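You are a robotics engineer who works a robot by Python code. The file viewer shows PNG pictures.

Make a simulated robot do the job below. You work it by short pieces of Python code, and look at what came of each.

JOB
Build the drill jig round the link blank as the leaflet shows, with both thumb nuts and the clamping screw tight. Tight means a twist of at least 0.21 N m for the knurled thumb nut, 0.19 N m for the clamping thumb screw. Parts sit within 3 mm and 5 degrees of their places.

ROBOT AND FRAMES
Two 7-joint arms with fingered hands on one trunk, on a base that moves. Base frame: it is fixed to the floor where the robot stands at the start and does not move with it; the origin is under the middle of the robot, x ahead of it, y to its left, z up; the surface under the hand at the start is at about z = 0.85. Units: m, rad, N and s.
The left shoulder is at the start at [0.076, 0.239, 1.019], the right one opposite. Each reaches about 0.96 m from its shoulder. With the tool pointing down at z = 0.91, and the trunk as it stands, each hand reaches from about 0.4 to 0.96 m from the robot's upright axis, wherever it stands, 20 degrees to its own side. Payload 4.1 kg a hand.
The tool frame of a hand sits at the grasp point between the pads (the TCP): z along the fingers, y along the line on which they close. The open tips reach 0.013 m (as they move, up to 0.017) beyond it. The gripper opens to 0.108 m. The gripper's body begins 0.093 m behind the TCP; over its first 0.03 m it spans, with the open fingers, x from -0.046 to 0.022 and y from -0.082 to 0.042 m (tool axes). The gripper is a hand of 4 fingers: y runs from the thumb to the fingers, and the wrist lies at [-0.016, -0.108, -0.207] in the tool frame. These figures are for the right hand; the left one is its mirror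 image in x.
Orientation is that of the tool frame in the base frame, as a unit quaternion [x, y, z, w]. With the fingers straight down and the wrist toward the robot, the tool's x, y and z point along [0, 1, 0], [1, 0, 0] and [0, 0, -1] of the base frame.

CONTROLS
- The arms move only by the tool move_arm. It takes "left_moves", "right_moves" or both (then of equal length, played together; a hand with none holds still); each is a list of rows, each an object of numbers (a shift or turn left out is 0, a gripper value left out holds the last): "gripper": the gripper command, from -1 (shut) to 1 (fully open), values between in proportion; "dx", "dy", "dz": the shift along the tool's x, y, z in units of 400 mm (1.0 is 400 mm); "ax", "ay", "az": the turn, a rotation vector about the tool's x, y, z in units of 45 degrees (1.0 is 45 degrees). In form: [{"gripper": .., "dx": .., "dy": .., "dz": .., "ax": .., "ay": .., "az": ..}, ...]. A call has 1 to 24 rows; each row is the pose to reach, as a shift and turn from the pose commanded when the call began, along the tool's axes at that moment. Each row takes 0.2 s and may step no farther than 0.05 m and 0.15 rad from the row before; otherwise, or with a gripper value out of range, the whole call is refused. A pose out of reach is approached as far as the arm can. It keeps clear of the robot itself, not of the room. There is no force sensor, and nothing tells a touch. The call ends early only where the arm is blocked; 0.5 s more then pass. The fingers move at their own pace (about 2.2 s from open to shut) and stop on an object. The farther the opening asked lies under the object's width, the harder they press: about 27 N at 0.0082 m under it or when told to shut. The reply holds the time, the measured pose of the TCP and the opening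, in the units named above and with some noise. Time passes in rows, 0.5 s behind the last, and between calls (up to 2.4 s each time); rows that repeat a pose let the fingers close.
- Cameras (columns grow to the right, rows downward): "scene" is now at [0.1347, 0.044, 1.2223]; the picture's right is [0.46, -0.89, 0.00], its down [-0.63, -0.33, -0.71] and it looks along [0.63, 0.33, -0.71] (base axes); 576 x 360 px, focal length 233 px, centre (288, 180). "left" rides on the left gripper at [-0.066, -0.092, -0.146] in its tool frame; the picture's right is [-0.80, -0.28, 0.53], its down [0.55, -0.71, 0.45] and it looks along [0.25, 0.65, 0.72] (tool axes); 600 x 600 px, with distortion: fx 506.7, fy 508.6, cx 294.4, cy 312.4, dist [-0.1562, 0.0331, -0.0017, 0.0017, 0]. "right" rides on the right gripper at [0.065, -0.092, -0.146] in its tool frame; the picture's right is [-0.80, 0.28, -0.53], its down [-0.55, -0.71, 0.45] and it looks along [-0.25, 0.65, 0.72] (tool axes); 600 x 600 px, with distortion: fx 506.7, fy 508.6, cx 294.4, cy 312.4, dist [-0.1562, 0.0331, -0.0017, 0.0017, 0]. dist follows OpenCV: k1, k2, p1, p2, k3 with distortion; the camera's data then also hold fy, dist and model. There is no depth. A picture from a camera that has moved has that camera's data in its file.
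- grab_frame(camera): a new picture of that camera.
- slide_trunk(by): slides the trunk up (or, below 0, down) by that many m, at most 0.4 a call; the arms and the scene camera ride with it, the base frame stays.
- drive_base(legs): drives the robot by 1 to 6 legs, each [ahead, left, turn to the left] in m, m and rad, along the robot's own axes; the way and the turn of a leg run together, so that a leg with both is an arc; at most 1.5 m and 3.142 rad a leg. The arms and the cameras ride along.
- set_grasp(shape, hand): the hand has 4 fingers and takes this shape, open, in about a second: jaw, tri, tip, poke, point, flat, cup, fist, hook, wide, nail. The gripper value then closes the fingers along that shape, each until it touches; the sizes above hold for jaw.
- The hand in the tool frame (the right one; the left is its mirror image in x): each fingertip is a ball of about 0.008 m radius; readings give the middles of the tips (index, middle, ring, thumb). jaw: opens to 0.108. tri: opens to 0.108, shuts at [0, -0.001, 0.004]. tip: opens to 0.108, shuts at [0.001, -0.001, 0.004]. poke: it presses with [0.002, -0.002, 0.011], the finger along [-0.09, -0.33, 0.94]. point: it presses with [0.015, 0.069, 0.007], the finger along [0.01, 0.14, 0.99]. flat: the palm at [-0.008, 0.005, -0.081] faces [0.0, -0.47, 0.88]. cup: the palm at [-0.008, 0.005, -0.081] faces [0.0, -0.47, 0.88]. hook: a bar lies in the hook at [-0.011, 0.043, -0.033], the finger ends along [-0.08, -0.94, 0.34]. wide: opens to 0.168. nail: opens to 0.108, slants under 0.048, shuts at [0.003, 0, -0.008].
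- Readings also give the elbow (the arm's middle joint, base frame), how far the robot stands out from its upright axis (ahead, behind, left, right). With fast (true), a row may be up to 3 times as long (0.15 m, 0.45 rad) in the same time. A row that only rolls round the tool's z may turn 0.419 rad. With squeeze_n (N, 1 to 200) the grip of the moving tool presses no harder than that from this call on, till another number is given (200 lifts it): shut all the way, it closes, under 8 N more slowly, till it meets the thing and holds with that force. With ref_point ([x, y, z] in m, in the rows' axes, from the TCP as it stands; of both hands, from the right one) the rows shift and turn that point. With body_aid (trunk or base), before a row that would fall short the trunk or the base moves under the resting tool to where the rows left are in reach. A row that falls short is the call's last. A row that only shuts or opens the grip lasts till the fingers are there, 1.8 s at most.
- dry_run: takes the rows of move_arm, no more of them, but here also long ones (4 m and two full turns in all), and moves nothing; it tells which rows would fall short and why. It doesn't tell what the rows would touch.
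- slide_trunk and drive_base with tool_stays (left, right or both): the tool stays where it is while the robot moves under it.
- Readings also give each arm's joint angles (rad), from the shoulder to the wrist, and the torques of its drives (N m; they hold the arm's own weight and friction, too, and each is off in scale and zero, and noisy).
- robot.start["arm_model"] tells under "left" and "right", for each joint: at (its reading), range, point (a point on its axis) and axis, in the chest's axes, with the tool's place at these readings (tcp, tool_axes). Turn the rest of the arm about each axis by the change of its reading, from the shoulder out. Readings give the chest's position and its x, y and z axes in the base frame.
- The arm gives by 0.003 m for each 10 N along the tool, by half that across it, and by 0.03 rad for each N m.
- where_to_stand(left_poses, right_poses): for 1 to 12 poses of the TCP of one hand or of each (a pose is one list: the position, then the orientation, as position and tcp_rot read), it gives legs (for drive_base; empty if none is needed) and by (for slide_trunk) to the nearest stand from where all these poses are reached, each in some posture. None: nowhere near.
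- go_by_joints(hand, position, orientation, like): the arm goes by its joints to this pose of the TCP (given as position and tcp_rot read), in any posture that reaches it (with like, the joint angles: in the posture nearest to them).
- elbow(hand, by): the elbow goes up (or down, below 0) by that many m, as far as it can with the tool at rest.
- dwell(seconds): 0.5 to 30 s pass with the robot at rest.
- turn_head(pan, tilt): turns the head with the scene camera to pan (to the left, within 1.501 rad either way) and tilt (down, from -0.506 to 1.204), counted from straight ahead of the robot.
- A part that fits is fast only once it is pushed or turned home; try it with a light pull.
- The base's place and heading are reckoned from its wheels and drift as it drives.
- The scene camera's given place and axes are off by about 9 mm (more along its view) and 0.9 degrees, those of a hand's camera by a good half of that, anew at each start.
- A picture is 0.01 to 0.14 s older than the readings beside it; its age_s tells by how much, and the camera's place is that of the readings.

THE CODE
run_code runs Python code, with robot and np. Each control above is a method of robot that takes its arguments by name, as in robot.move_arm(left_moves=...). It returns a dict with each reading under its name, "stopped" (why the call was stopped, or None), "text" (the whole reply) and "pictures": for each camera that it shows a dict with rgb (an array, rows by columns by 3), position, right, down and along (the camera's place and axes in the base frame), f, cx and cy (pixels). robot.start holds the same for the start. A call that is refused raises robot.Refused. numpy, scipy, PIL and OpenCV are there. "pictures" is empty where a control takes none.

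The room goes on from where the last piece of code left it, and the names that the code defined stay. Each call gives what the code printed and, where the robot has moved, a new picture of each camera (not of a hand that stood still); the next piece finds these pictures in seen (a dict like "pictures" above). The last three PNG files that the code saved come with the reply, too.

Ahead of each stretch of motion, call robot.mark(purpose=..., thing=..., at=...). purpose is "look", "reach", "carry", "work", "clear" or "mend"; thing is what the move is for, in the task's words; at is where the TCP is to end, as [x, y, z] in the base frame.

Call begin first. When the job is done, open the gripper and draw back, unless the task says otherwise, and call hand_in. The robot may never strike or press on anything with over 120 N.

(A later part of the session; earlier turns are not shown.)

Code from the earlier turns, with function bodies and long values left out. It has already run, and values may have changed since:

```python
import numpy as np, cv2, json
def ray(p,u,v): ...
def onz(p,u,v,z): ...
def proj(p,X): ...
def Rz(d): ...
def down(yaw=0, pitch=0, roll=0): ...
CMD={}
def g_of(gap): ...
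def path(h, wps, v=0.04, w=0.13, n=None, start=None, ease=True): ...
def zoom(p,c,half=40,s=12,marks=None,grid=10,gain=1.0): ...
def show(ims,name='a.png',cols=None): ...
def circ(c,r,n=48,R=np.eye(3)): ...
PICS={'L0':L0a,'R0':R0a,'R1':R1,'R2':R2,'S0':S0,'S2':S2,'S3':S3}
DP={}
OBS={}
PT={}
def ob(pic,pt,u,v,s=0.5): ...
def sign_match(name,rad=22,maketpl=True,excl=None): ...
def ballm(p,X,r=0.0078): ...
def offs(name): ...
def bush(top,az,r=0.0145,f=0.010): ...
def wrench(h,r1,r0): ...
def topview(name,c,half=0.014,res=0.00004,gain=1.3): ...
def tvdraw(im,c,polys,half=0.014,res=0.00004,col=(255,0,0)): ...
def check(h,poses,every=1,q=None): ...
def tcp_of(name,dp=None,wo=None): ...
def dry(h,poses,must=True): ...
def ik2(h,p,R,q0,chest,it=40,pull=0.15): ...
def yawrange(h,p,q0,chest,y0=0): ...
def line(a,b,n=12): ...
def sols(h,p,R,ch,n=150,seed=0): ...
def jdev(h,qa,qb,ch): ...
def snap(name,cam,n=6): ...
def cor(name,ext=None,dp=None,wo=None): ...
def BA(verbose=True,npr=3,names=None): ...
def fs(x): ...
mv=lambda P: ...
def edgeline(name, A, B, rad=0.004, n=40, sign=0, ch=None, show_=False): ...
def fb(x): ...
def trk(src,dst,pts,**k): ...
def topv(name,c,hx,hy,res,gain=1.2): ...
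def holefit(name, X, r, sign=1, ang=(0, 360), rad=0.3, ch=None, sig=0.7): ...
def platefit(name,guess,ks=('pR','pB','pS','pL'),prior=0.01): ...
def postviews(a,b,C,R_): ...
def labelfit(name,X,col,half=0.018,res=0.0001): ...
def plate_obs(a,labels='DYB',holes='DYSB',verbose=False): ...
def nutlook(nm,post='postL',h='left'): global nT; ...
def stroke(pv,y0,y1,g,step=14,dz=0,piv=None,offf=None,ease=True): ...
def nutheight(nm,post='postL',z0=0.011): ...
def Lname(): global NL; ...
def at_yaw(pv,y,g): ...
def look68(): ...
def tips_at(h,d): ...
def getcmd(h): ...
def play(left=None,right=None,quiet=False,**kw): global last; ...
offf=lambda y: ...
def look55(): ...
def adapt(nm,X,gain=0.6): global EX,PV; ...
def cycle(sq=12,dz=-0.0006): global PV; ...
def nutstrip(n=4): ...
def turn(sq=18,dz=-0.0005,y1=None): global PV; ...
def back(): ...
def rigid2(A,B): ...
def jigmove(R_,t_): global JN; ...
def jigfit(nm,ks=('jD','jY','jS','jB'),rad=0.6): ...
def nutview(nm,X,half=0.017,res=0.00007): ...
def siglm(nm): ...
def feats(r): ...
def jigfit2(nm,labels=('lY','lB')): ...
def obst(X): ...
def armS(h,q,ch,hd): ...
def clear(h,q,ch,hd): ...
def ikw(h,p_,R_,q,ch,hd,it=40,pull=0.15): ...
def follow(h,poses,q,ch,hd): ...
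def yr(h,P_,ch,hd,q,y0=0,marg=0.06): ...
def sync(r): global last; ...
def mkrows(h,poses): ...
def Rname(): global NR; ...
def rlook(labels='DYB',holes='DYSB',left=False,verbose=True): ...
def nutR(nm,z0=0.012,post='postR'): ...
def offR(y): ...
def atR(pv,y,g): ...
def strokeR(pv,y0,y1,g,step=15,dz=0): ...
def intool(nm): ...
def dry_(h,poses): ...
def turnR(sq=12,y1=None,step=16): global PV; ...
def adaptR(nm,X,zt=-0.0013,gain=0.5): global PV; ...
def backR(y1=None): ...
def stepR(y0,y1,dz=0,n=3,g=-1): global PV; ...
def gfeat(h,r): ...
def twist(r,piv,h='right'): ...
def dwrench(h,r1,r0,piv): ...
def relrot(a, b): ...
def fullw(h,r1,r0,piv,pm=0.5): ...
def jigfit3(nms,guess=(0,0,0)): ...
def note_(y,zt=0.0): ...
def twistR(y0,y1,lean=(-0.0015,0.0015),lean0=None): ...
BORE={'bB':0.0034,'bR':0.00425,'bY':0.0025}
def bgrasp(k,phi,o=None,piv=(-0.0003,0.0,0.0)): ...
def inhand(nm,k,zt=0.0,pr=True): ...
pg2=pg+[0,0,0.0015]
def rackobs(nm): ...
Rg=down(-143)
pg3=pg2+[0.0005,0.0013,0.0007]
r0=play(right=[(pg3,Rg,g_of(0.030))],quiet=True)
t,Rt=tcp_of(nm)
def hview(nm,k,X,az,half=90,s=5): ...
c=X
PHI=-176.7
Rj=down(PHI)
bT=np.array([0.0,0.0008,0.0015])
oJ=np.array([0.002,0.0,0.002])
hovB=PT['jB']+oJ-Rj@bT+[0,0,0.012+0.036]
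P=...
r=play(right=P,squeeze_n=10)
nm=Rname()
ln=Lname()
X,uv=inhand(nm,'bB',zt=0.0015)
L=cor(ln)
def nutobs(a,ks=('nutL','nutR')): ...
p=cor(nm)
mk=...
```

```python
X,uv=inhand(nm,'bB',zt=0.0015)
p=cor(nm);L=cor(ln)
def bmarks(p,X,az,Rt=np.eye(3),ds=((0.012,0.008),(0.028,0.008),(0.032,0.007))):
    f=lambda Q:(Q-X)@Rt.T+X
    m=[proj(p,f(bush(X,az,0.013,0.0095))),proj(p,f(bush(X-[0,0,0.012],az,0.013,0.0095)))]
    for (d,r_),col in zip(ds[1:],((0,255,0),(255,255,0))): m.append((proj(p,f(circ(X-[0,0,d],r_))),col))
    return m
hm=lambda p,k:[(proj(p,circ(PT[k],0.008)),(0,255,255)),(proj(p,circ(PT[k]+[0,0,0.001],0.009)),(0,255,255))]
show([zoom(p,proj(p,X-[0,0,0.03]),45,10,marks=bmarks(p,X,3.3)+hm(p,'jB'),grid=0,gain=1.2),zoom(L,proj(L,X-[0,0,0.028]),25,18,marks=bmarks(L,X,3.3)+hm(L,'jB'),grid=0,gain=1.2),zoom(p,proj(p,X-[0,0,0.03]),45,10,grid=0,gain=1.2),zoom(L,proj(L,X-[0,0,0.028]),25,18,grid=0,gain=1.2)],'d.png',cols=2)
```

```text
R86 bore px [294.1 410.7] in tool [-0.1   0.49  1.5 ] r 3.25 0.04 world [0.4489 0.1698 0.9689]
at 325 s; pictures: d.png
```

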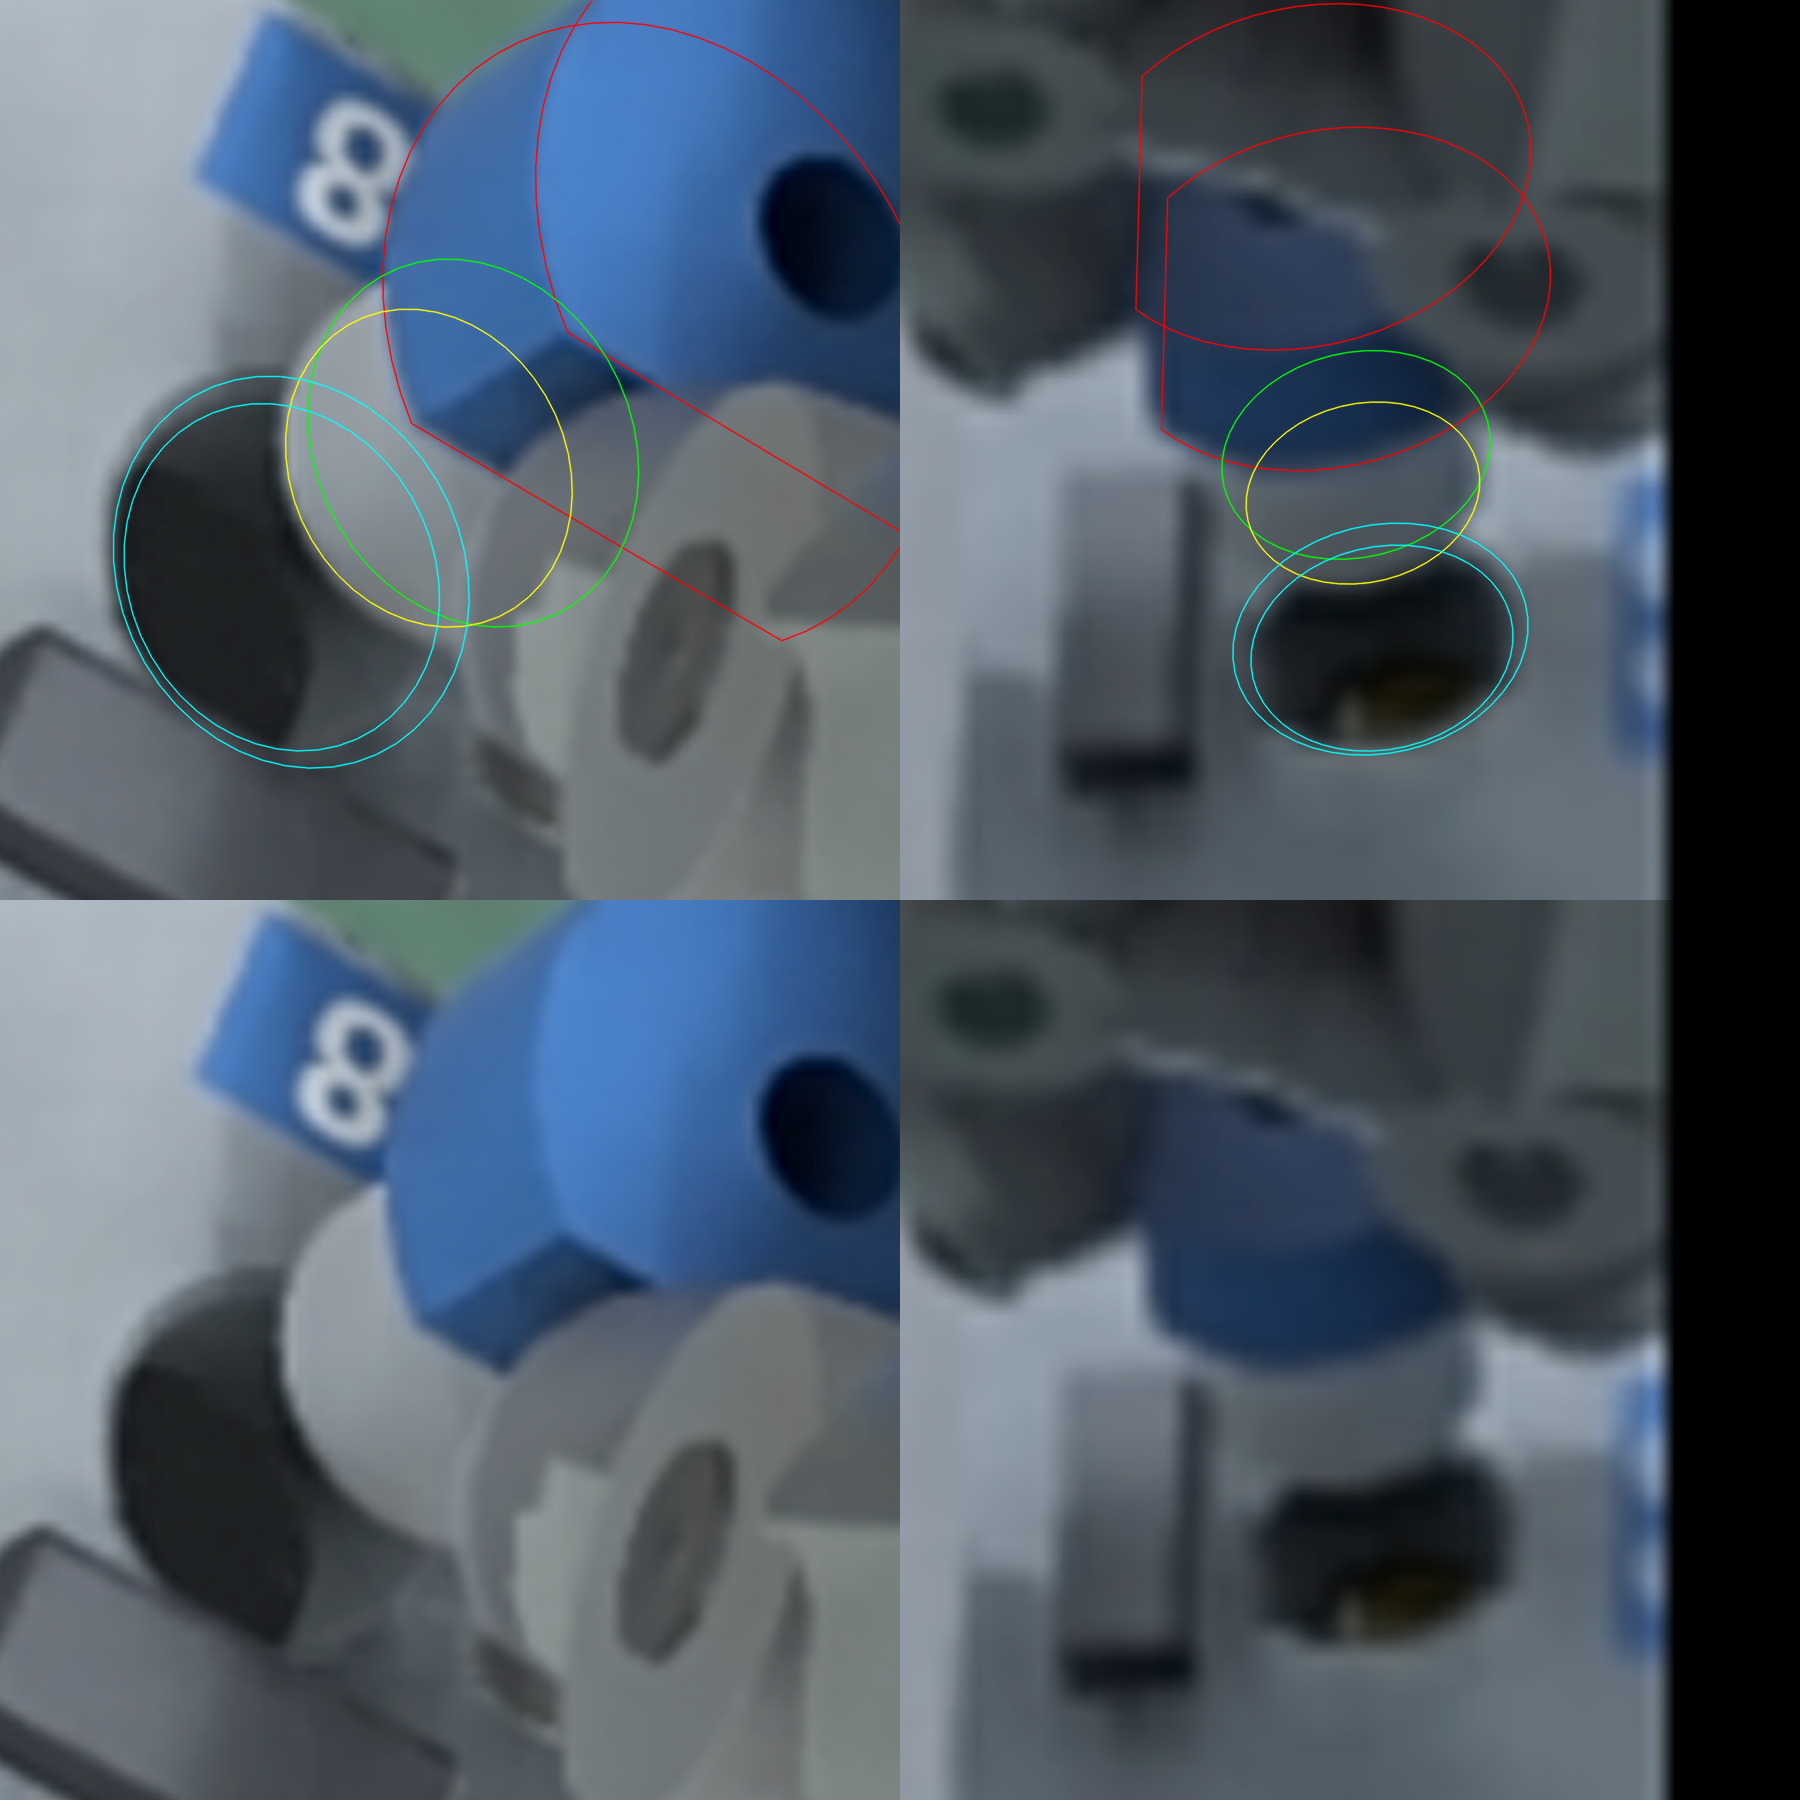

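```python
pc=CMD['right'][0]+[0.0001,0.0005,-0.012]
r0=play(right=path('right',[(pc,Rj,-1)],v=0.005),squeeze_n=10)
def jlook(k,kb,zt=0.0015,az=3.3,holesR='D',holesL='DYS',pic='d.png'):
    global nm,ln
    robot.grab_frame(camera='right');nm=Rname();snap(nm,'right');ln=Lname();snap(ln,'left')
    sign_match(ln,maketpl=False)
    for kk in ['sgA0','sgB1','sgB2','sgB3','sgH1','sgbot1']: OBS.pop((ln,kk),None)
    g1=plate_obs(ln,'',holesL);g2=plate_obs(nm,'',holesR);g3=nutobs(nm);BA(verbose=False)
    X,uv=inhand(nm,kb,zt=zt);print(g1,g2,g3,'offs',np.round(offs(nm)*1e3,1),'bush-hole',np.round((X-PT[k])*1e3,1))
    p=cor(nm);L=cor(ln);ds=((0,0),(0.031,0.008),(0.032,0.007))
    show([zoom(p,proj(p,X-[0,0,0.02]),50,9,marks=bmarks(p,X,az,ds=ds)+hm(p,k),grid=0,gain=1.3),zoom(L,proj(L,X-[0,0,0.02]),30,15,marks=bmarks(L,X,az,ds=ds)+hm(L,k),grid=0,gain=1.3),zoom(p,proj(p,X-[0,0,0.02]),50,9,grid=0,gain=1.3),zoom(L,proj(L,X-[0,0,0.02]),30,15,grid=0,gain=1.3)],pic,cols=2)
    return X
X=jlook('jB','bB')
```

```text
right t 325.8 pos [0.4514 0.17   0.9611] err mm [-0.8 -1.4 -0. ] rot err deg [-0.1  0.2  0. ] gap 0.0181 
   q [1.421, 0.304, -1.618, 1.25, -1.002, 1.482, 1.047] tau [26.04, 6.7, 14.2, -0.58, 1.09, 0.08, 0.21] stopped None
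   R87 nutL [-0.2  0.3  0. ] 4.21 0.03
   R87 nutR [-1.   0.7  0. ] 4.34 0.02
R87 bore px [294.  410.8] in tool [-0.07  0.4   1.5 ] r 3.25 0.0 world [0.4486 0.1695 0.9575]
['jD', 'jY'] ['jD'] ['nutL', 'nutR'] offs [3.2 1.9 2.1] bush-hole [-0.7 -1.2 35.8]
at 326 s; pictures: scene, right, d.png
```

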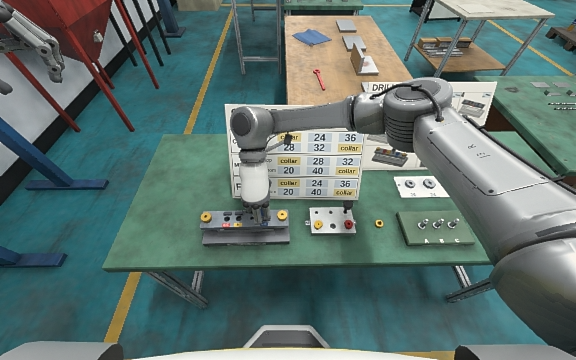

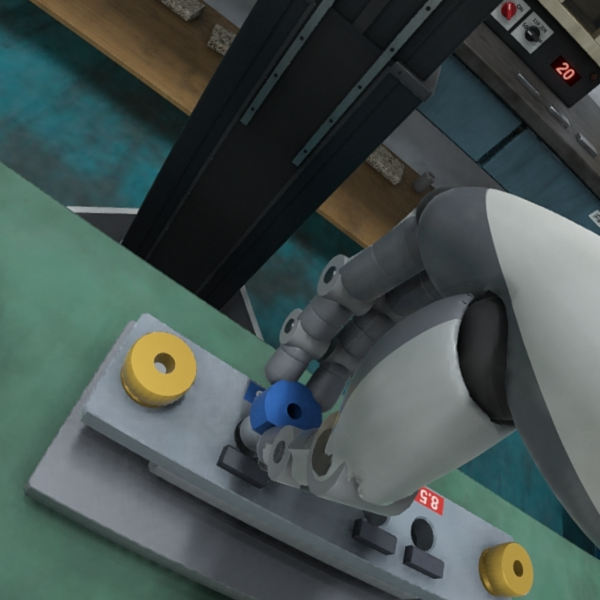

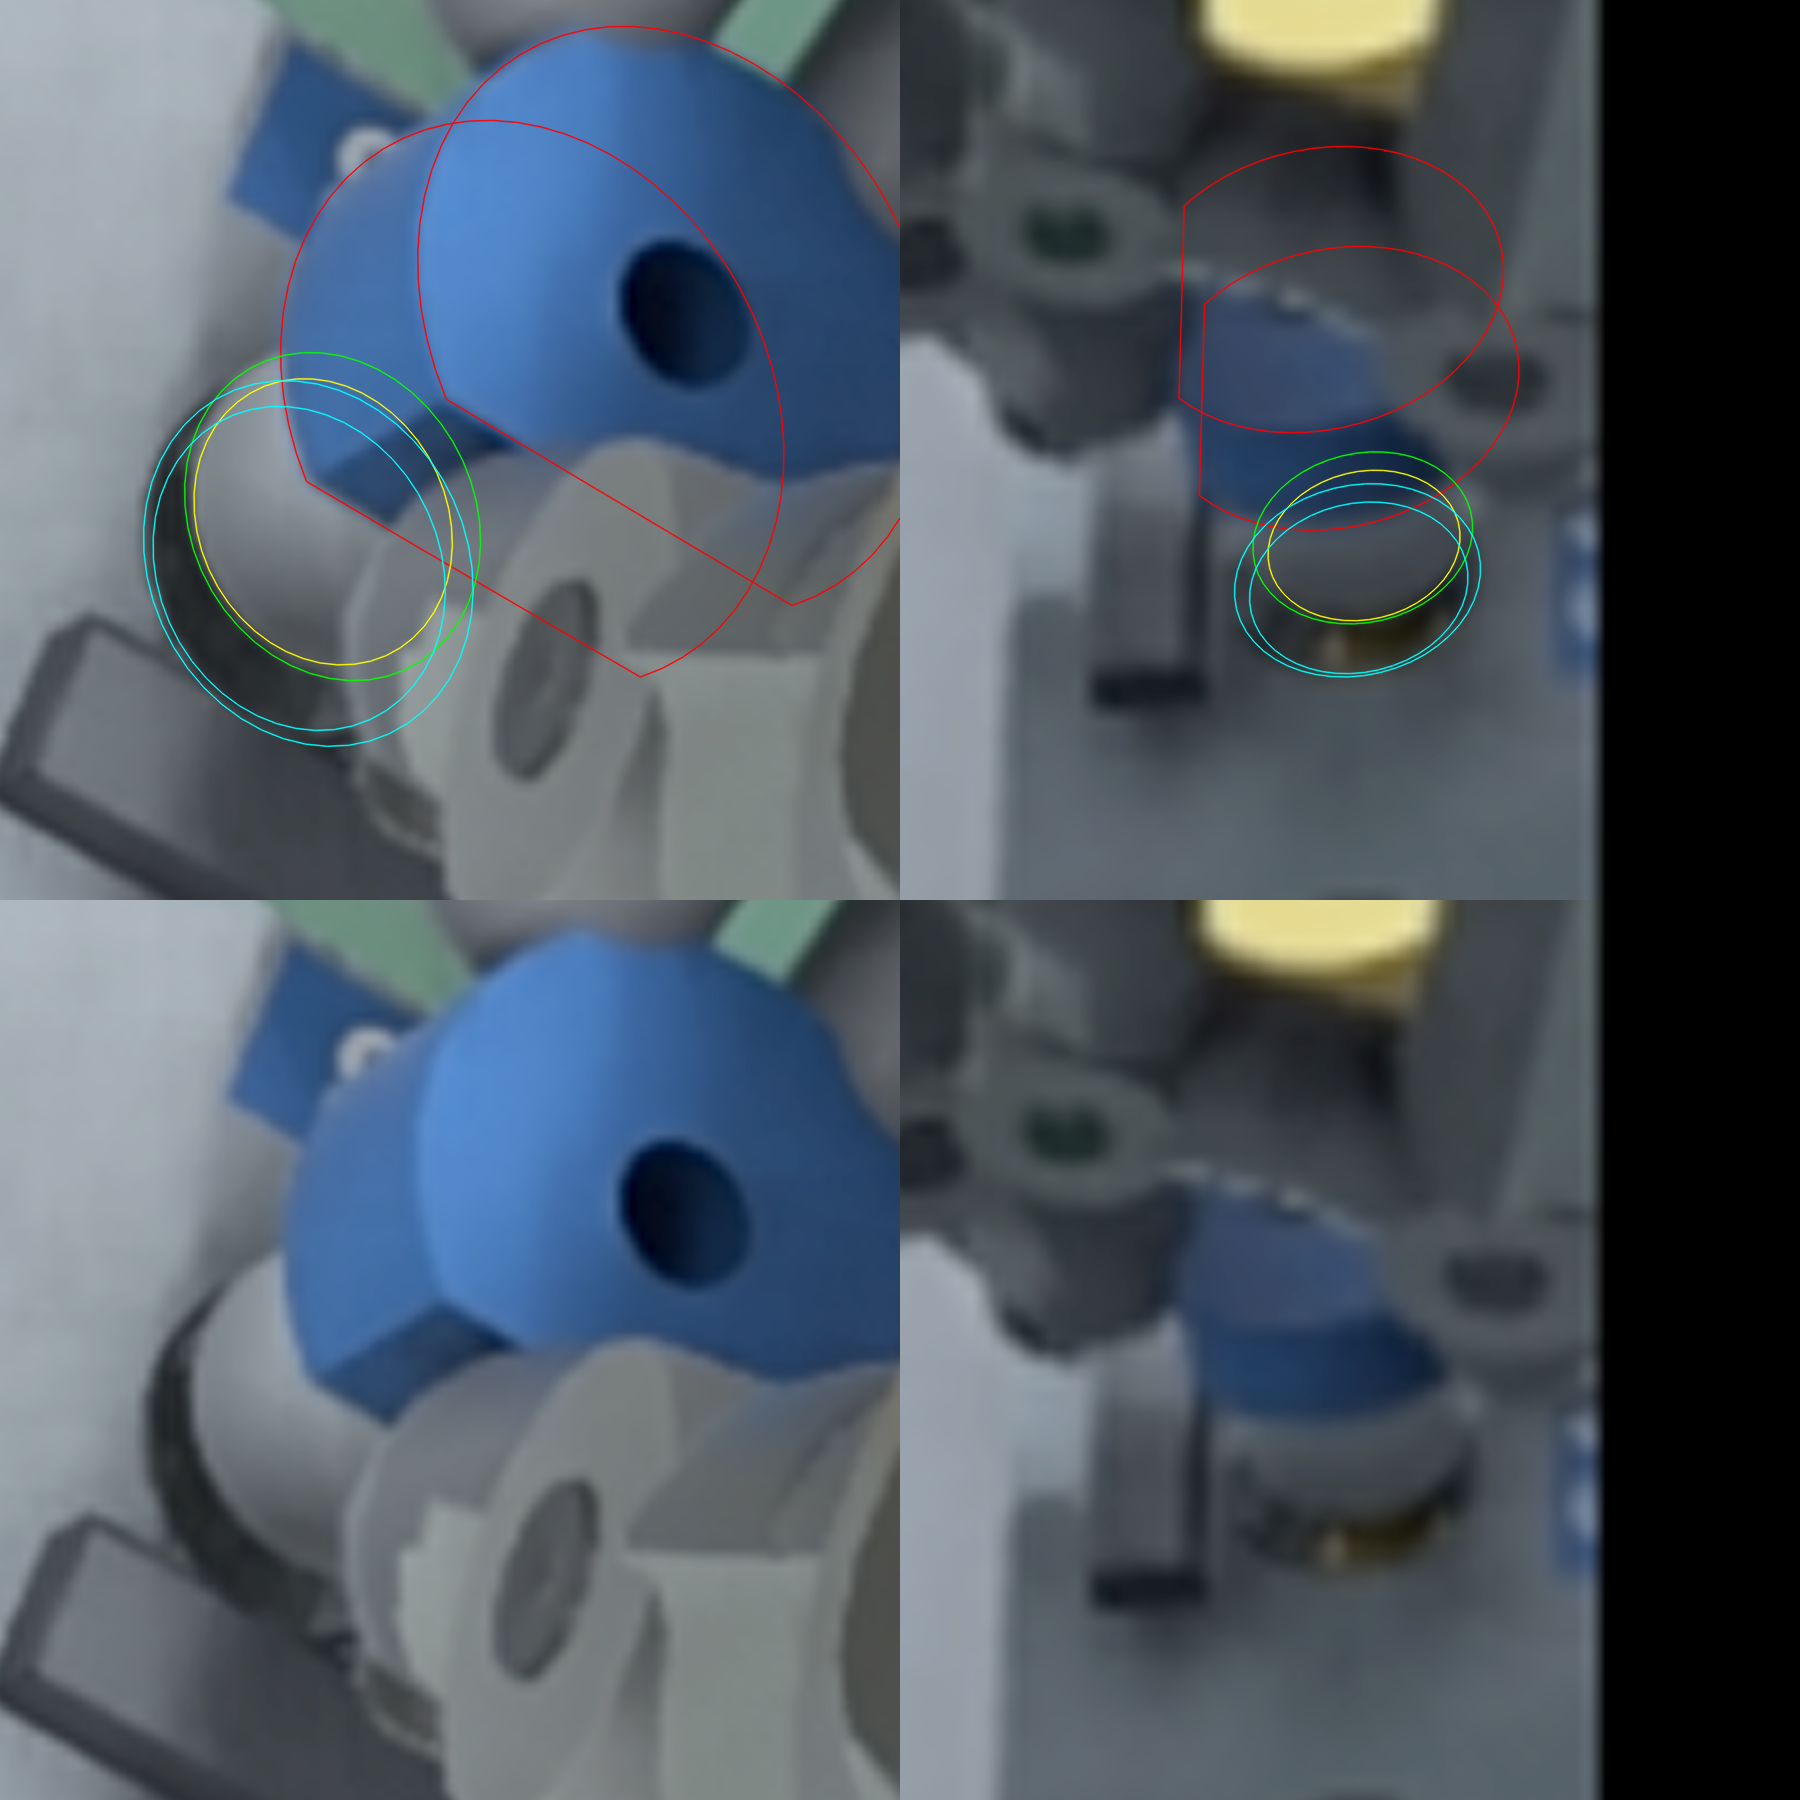

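```python
pc=CMD['right'][0]+[0.0006,0.0011,0]
P=[(pc+[0,0,-0.0005],Rj,-1),(pc+[0,0,-0.0015],Rj,-1),(pc+[0,0,-0.0035],Rj,-1),(pc+[0,0,-0.0055],Rj,-1),(pc+[0,0,-0.0075],Rj,-1)]
r=play(right=P,squeeze_n=10);print(r['right_fingertips'],wrench('right',r,r0))
X=jlook('jB','bB')
```

```text
right t 327.3 pos [0.4527 0.1732 0.9539] err mm [-0.1  0.7  0.3] rot err deg [-0.   0.3  0. ] gap 0.0177 
   q [1.412, 0.291, -1.625, 1.229, -1.007, 1.48, 1.035] tau [26.13, 7.16, 14.11, -0.56, 0.95, -0.19, 0.26] stopped None
[[0.0094, 0.0171, 0.0033], [-0.0097, 0.0162, 0.0035], [-0.0264, -0.0039, -0.0705], [-0.0008, -0.015, 0.003]] (array([0.5684, 0.6135, 0.1032]), array([-0.2405,  0.3304,  0.1918]))
   R88 nutL [1.1 0.1 0. ] 4.23 0.03
   R88 nutR [ 0.7 -0.2  0. ] 4.31 0.03
R88 bore px [293.9 411. ] in tool [-0.06  0.33  1.5 ] r 3.25 0.04 world [0.45   0.171  0.9497]
['jD', 'jS'] ['jD'] ['nutL', 'nutR'] offs [2.4 1.5 2.5] bush-hole [ 0.7  0.3 28. ]
at 327 s; pictures: scene, right, d.png
```

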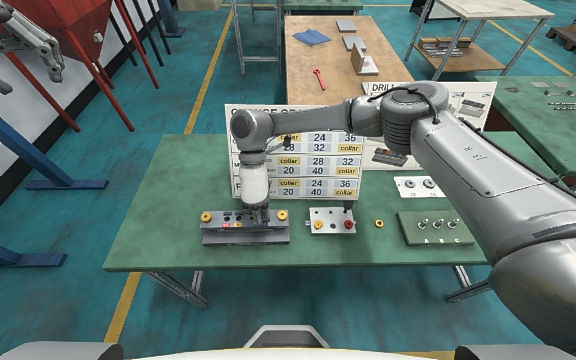

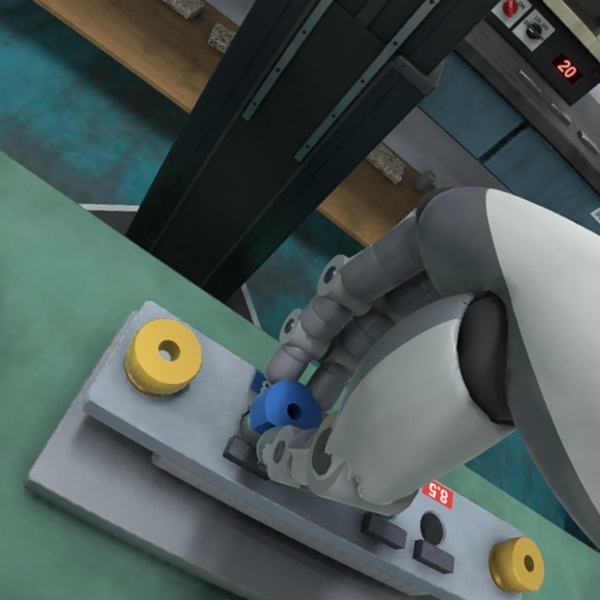

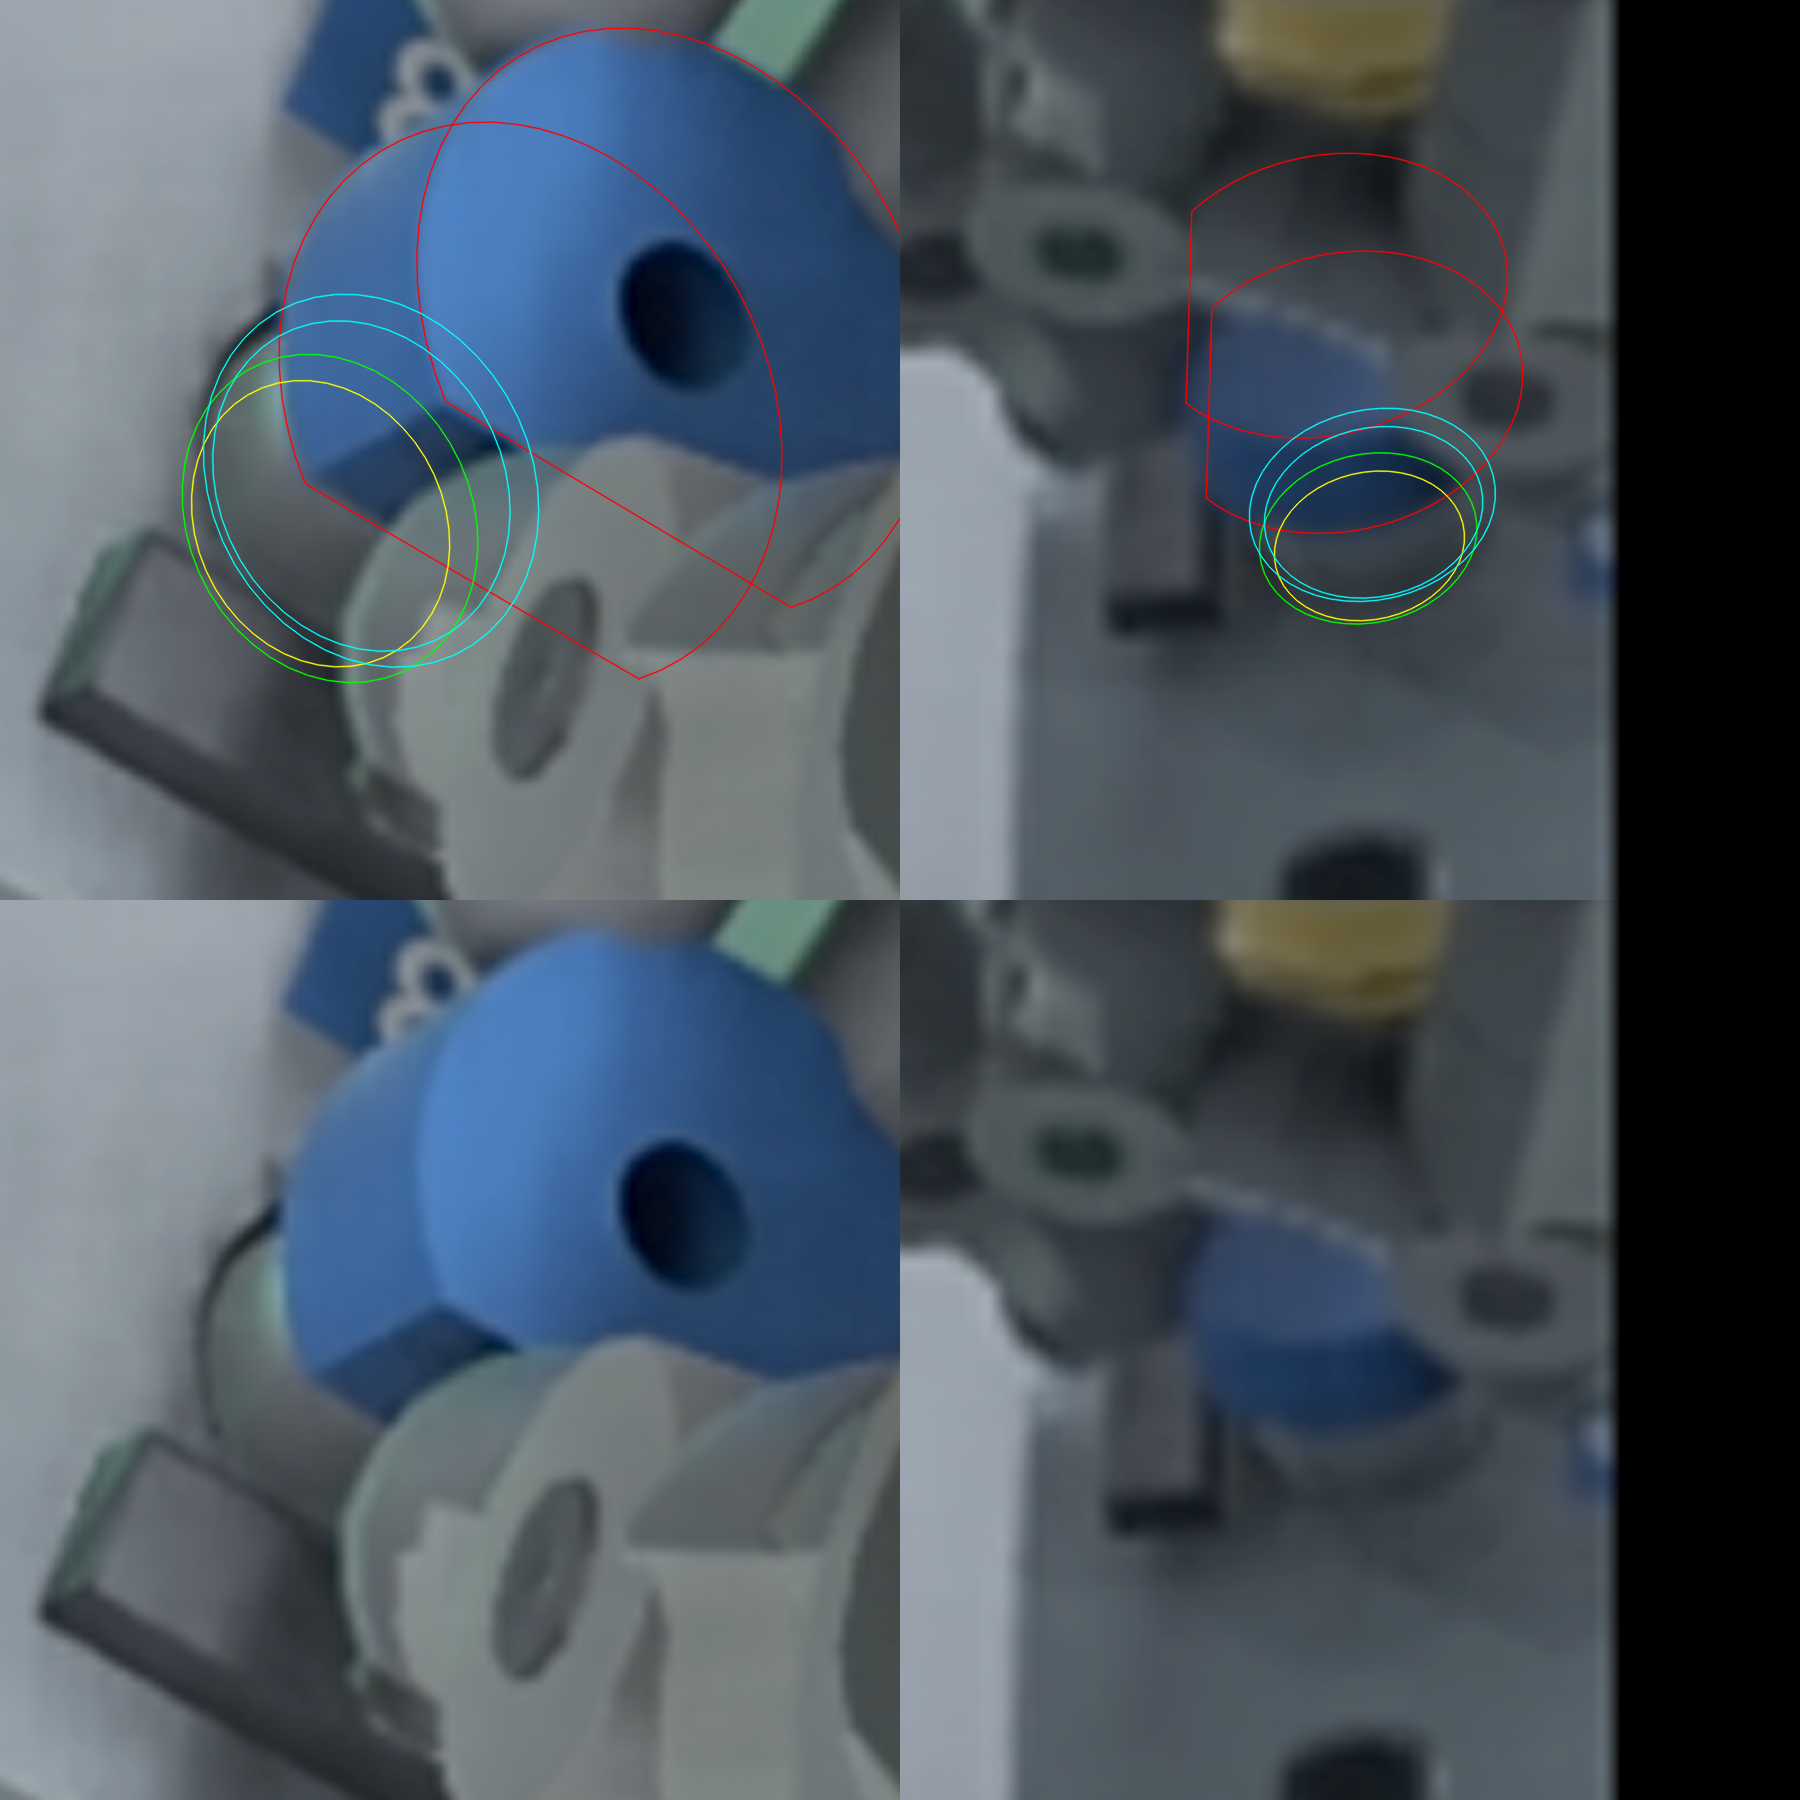

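```python
pc=CMD['right'][0]+[-0.0007,-0.0003,0]
P=[(pc+[0,0,-d],Rj,-1) for d in (0.002,0.0045,0.007,0.0088)]
r=play(right=P,squeeze_n=10);print(r['right_fingertips'],wrench('right',r,r0))
X=jlook('jB','bB')
```

```text
right t 328.6 pos [0.4521 0.173  0.9434] err mm [ 0.   0.8 -1.4] rot err deg [0.1 0.4 0.1] gap 0.0164 
   q [1.4, 0.284, -1.632, 1.218, -1.014, 1.473, 1.026] tau [25.51, 8.05, 13.71, -1.01, 0.84, 0.07, 0.22] stopped None
[[0.0093, 0.0156, 0.0045], [-0.0094, 0.0151, 0.0033], [-0.0264, -0.0039, -0.0705], [0.0013, -0.0109, 0.002]] (array([-0.7487,  2.0505,  0.8802]), array([-0.3215, -0.0491,  0.177 ]))
   R89 nutL [-1.8  2.5  0. ] 4.26 0.02
   R89 nutR [-2.2  0.9  0. ] 4.34 0.02
R89 bore px [290.9 409.6] in tool [1.33 0.11 1.5 ] r 3.11 0.03 world [0.4493 0.1704 0.9411]
['jD', 'jY'] ['jD'] ['nutL', 'nutR'] offs [2.8 0.5 2.2] bush-hole [-0.  -0.3 19.4]
at 329 s; pictures: scene, right, d.png
```

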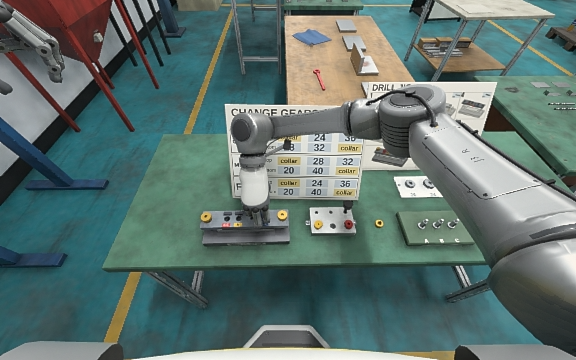

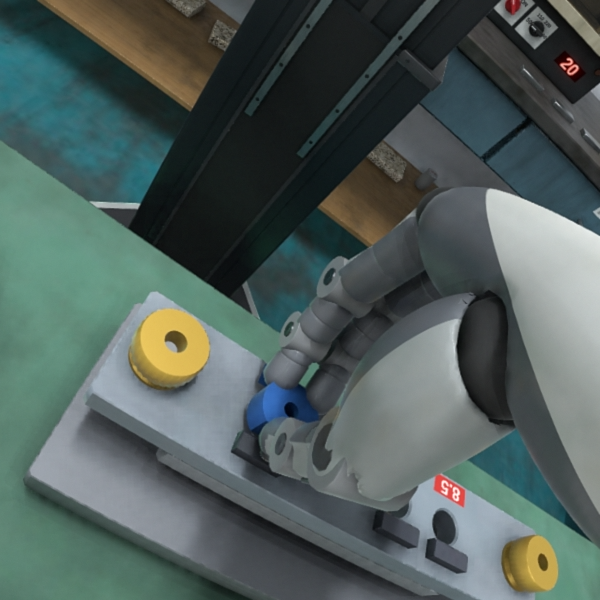

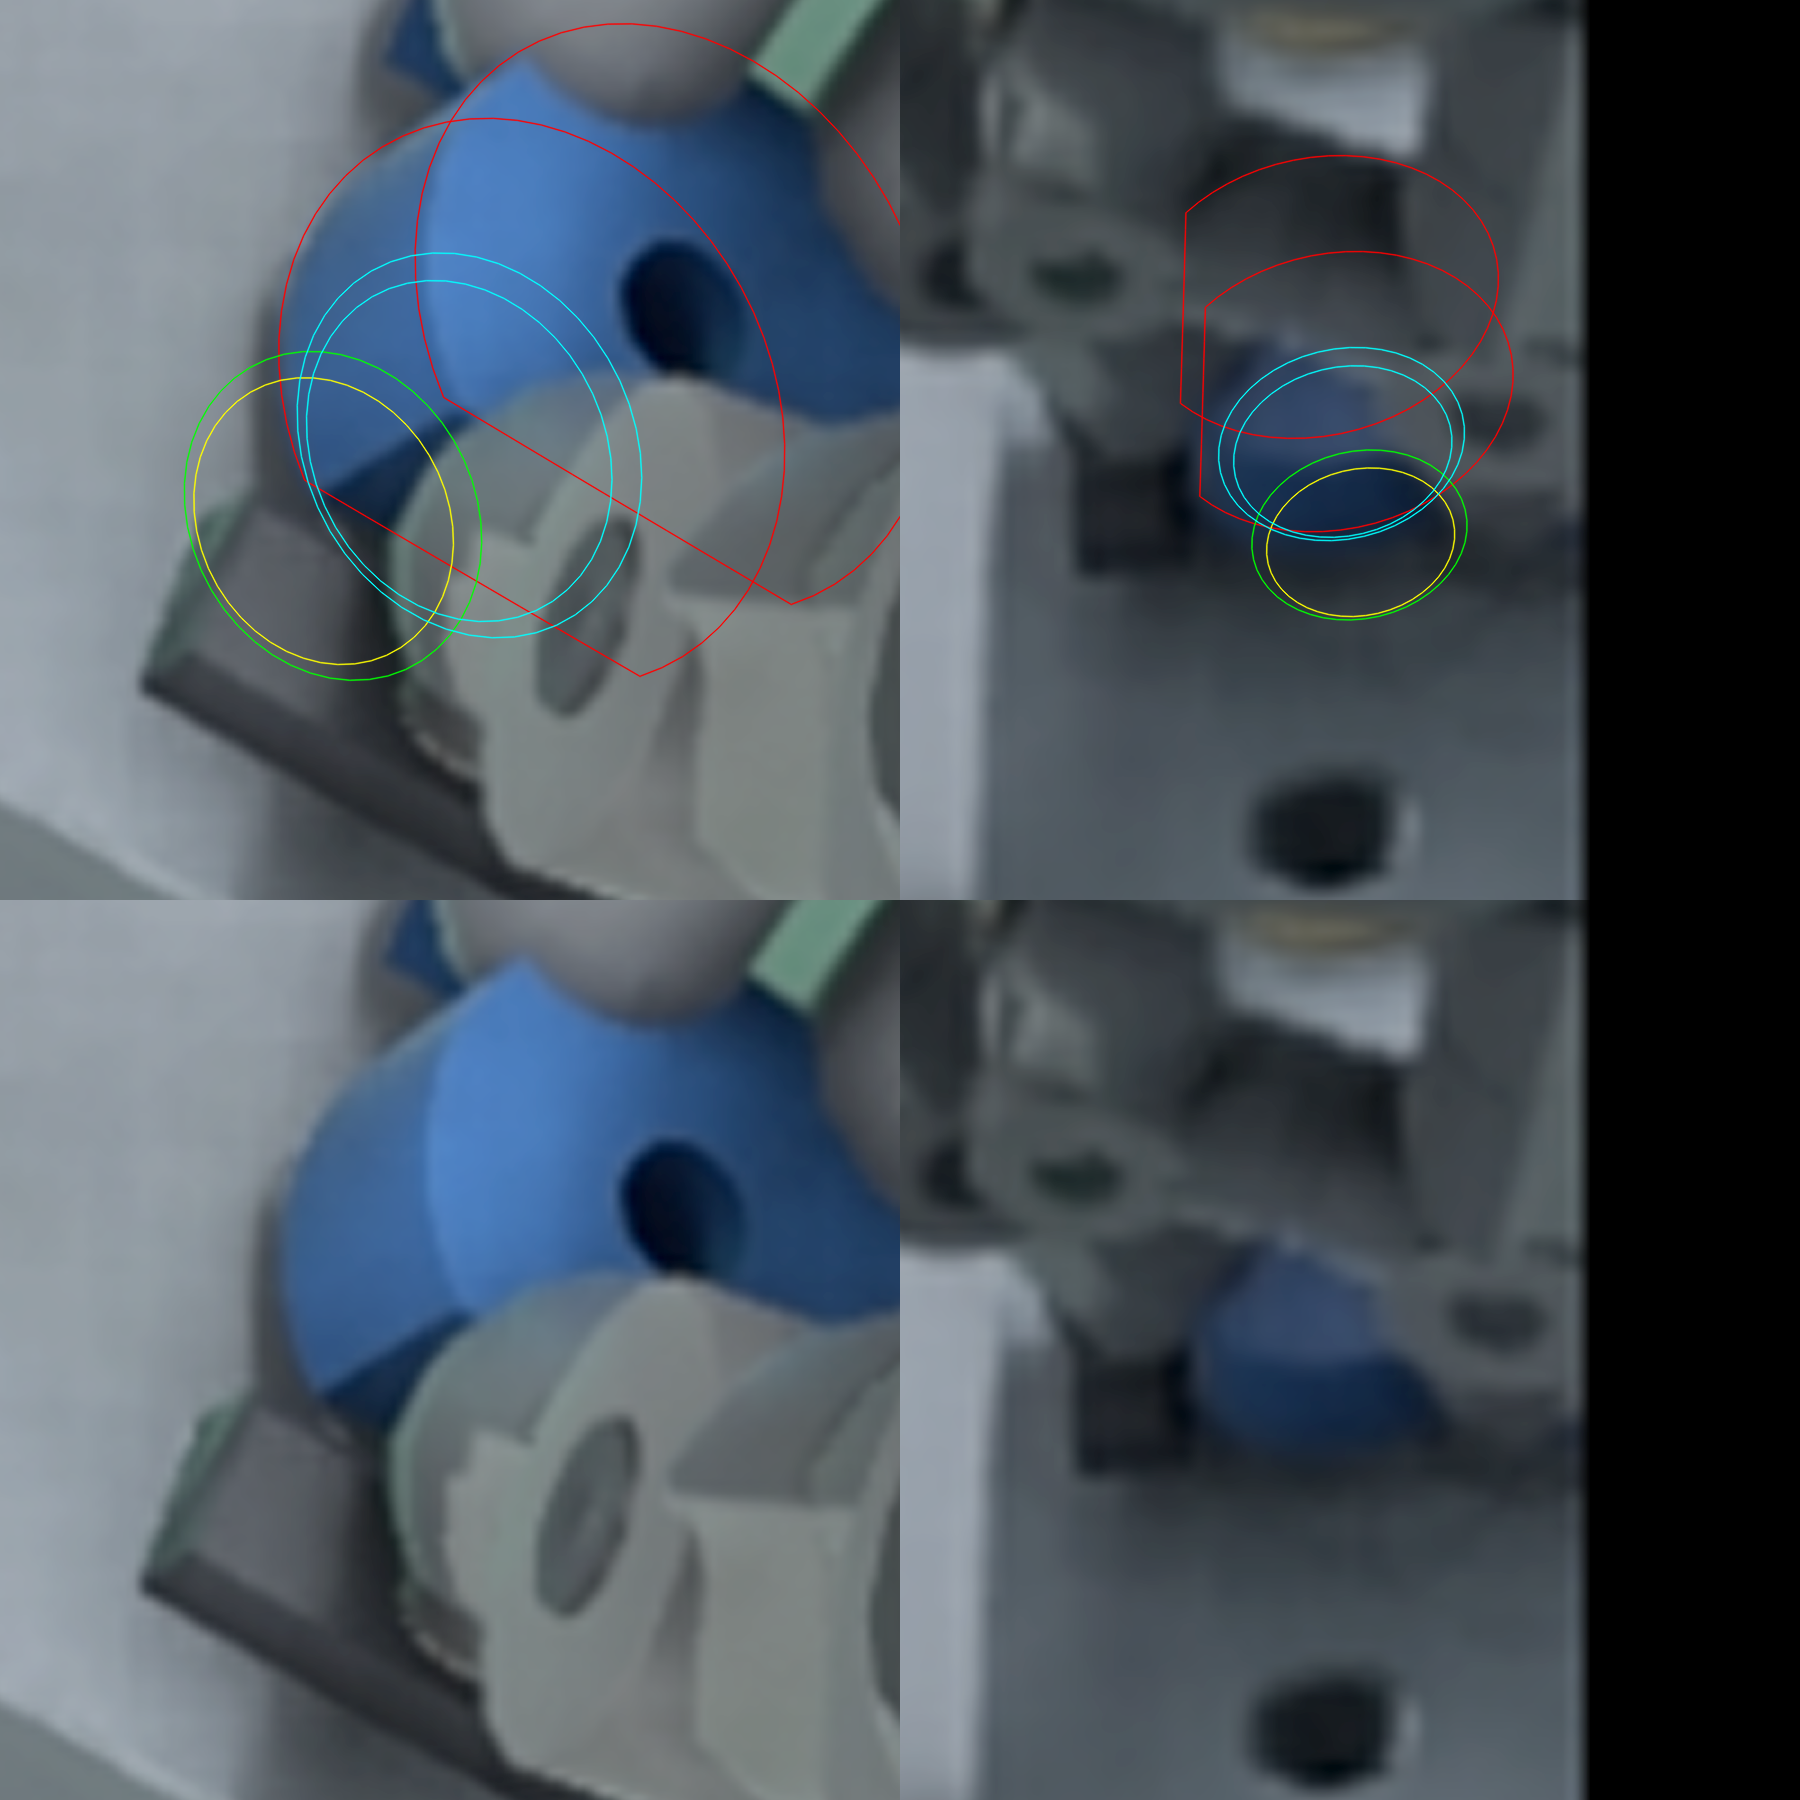

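```python
def onaxis(nm,uv,k):
    o,d=ray(cor(nm),*uv);s_=((PT[k]-o)[:2]@d[:2])/(d[:2]@d[:2]);return o+d*s_
p=cor(nm);L=cor(ln);X,uv=inhand(nm,'bB',zt=0.005);Xa=onaxis(nm,uv,'jB');print(np.round(Xa,4),np.round((Xa-PT['jB'])*1e3,1),'tcp',np.round(tcp_of(nm)[0],4),np.round(DP[nm]*1e3,1))
def block(k,x0=0.010,x1=0.018,h=0.012,z=0.9305):
    Q=np.array([[x0,-h,0],[x1,-h,0],[x1,h,0],[x0,h,0],[x0,-h,0]])@Rz(3.3).T+PT[k];Q[:,2]=z;return Q
ims=[]
for z in (Xa[2],0.9348):
    c=onz(p,*uv,z);m=lambda q:[proj(q,bush(c,3.3,0.013,0.0095)),(proj(q,bush(c-[0,0,0.012],3.3,0.013,0.0095)),(0,255,0)),(proj(q,block('jB')),(255,255,0))]
    ims+=[zoom(p,proj(p,c-[0,0,0.006]),50,9,marks=m(p),grid=0,gain=1.5),zoom(L,proj(L,c-[0,0,0.006]),30,15,marks=m(L),grid=0,gain=1.8)]
show(ims,'e.png',cols=2)
```

```text
R89 bore px [290.9 409.6] in tool [-0.22  2.33  5.01] r 3.18 0.04 world [0.4469 0.1718 0.9376]
[0.4491 0.1704 0.9409] [-0.2 -0.3 19.2] tcp [0.4493 0.1717 0.9426] [-0.6 -1.4 -0.2 -1.   0.6 -0.1]
at 329 s; pictures: e.png
```

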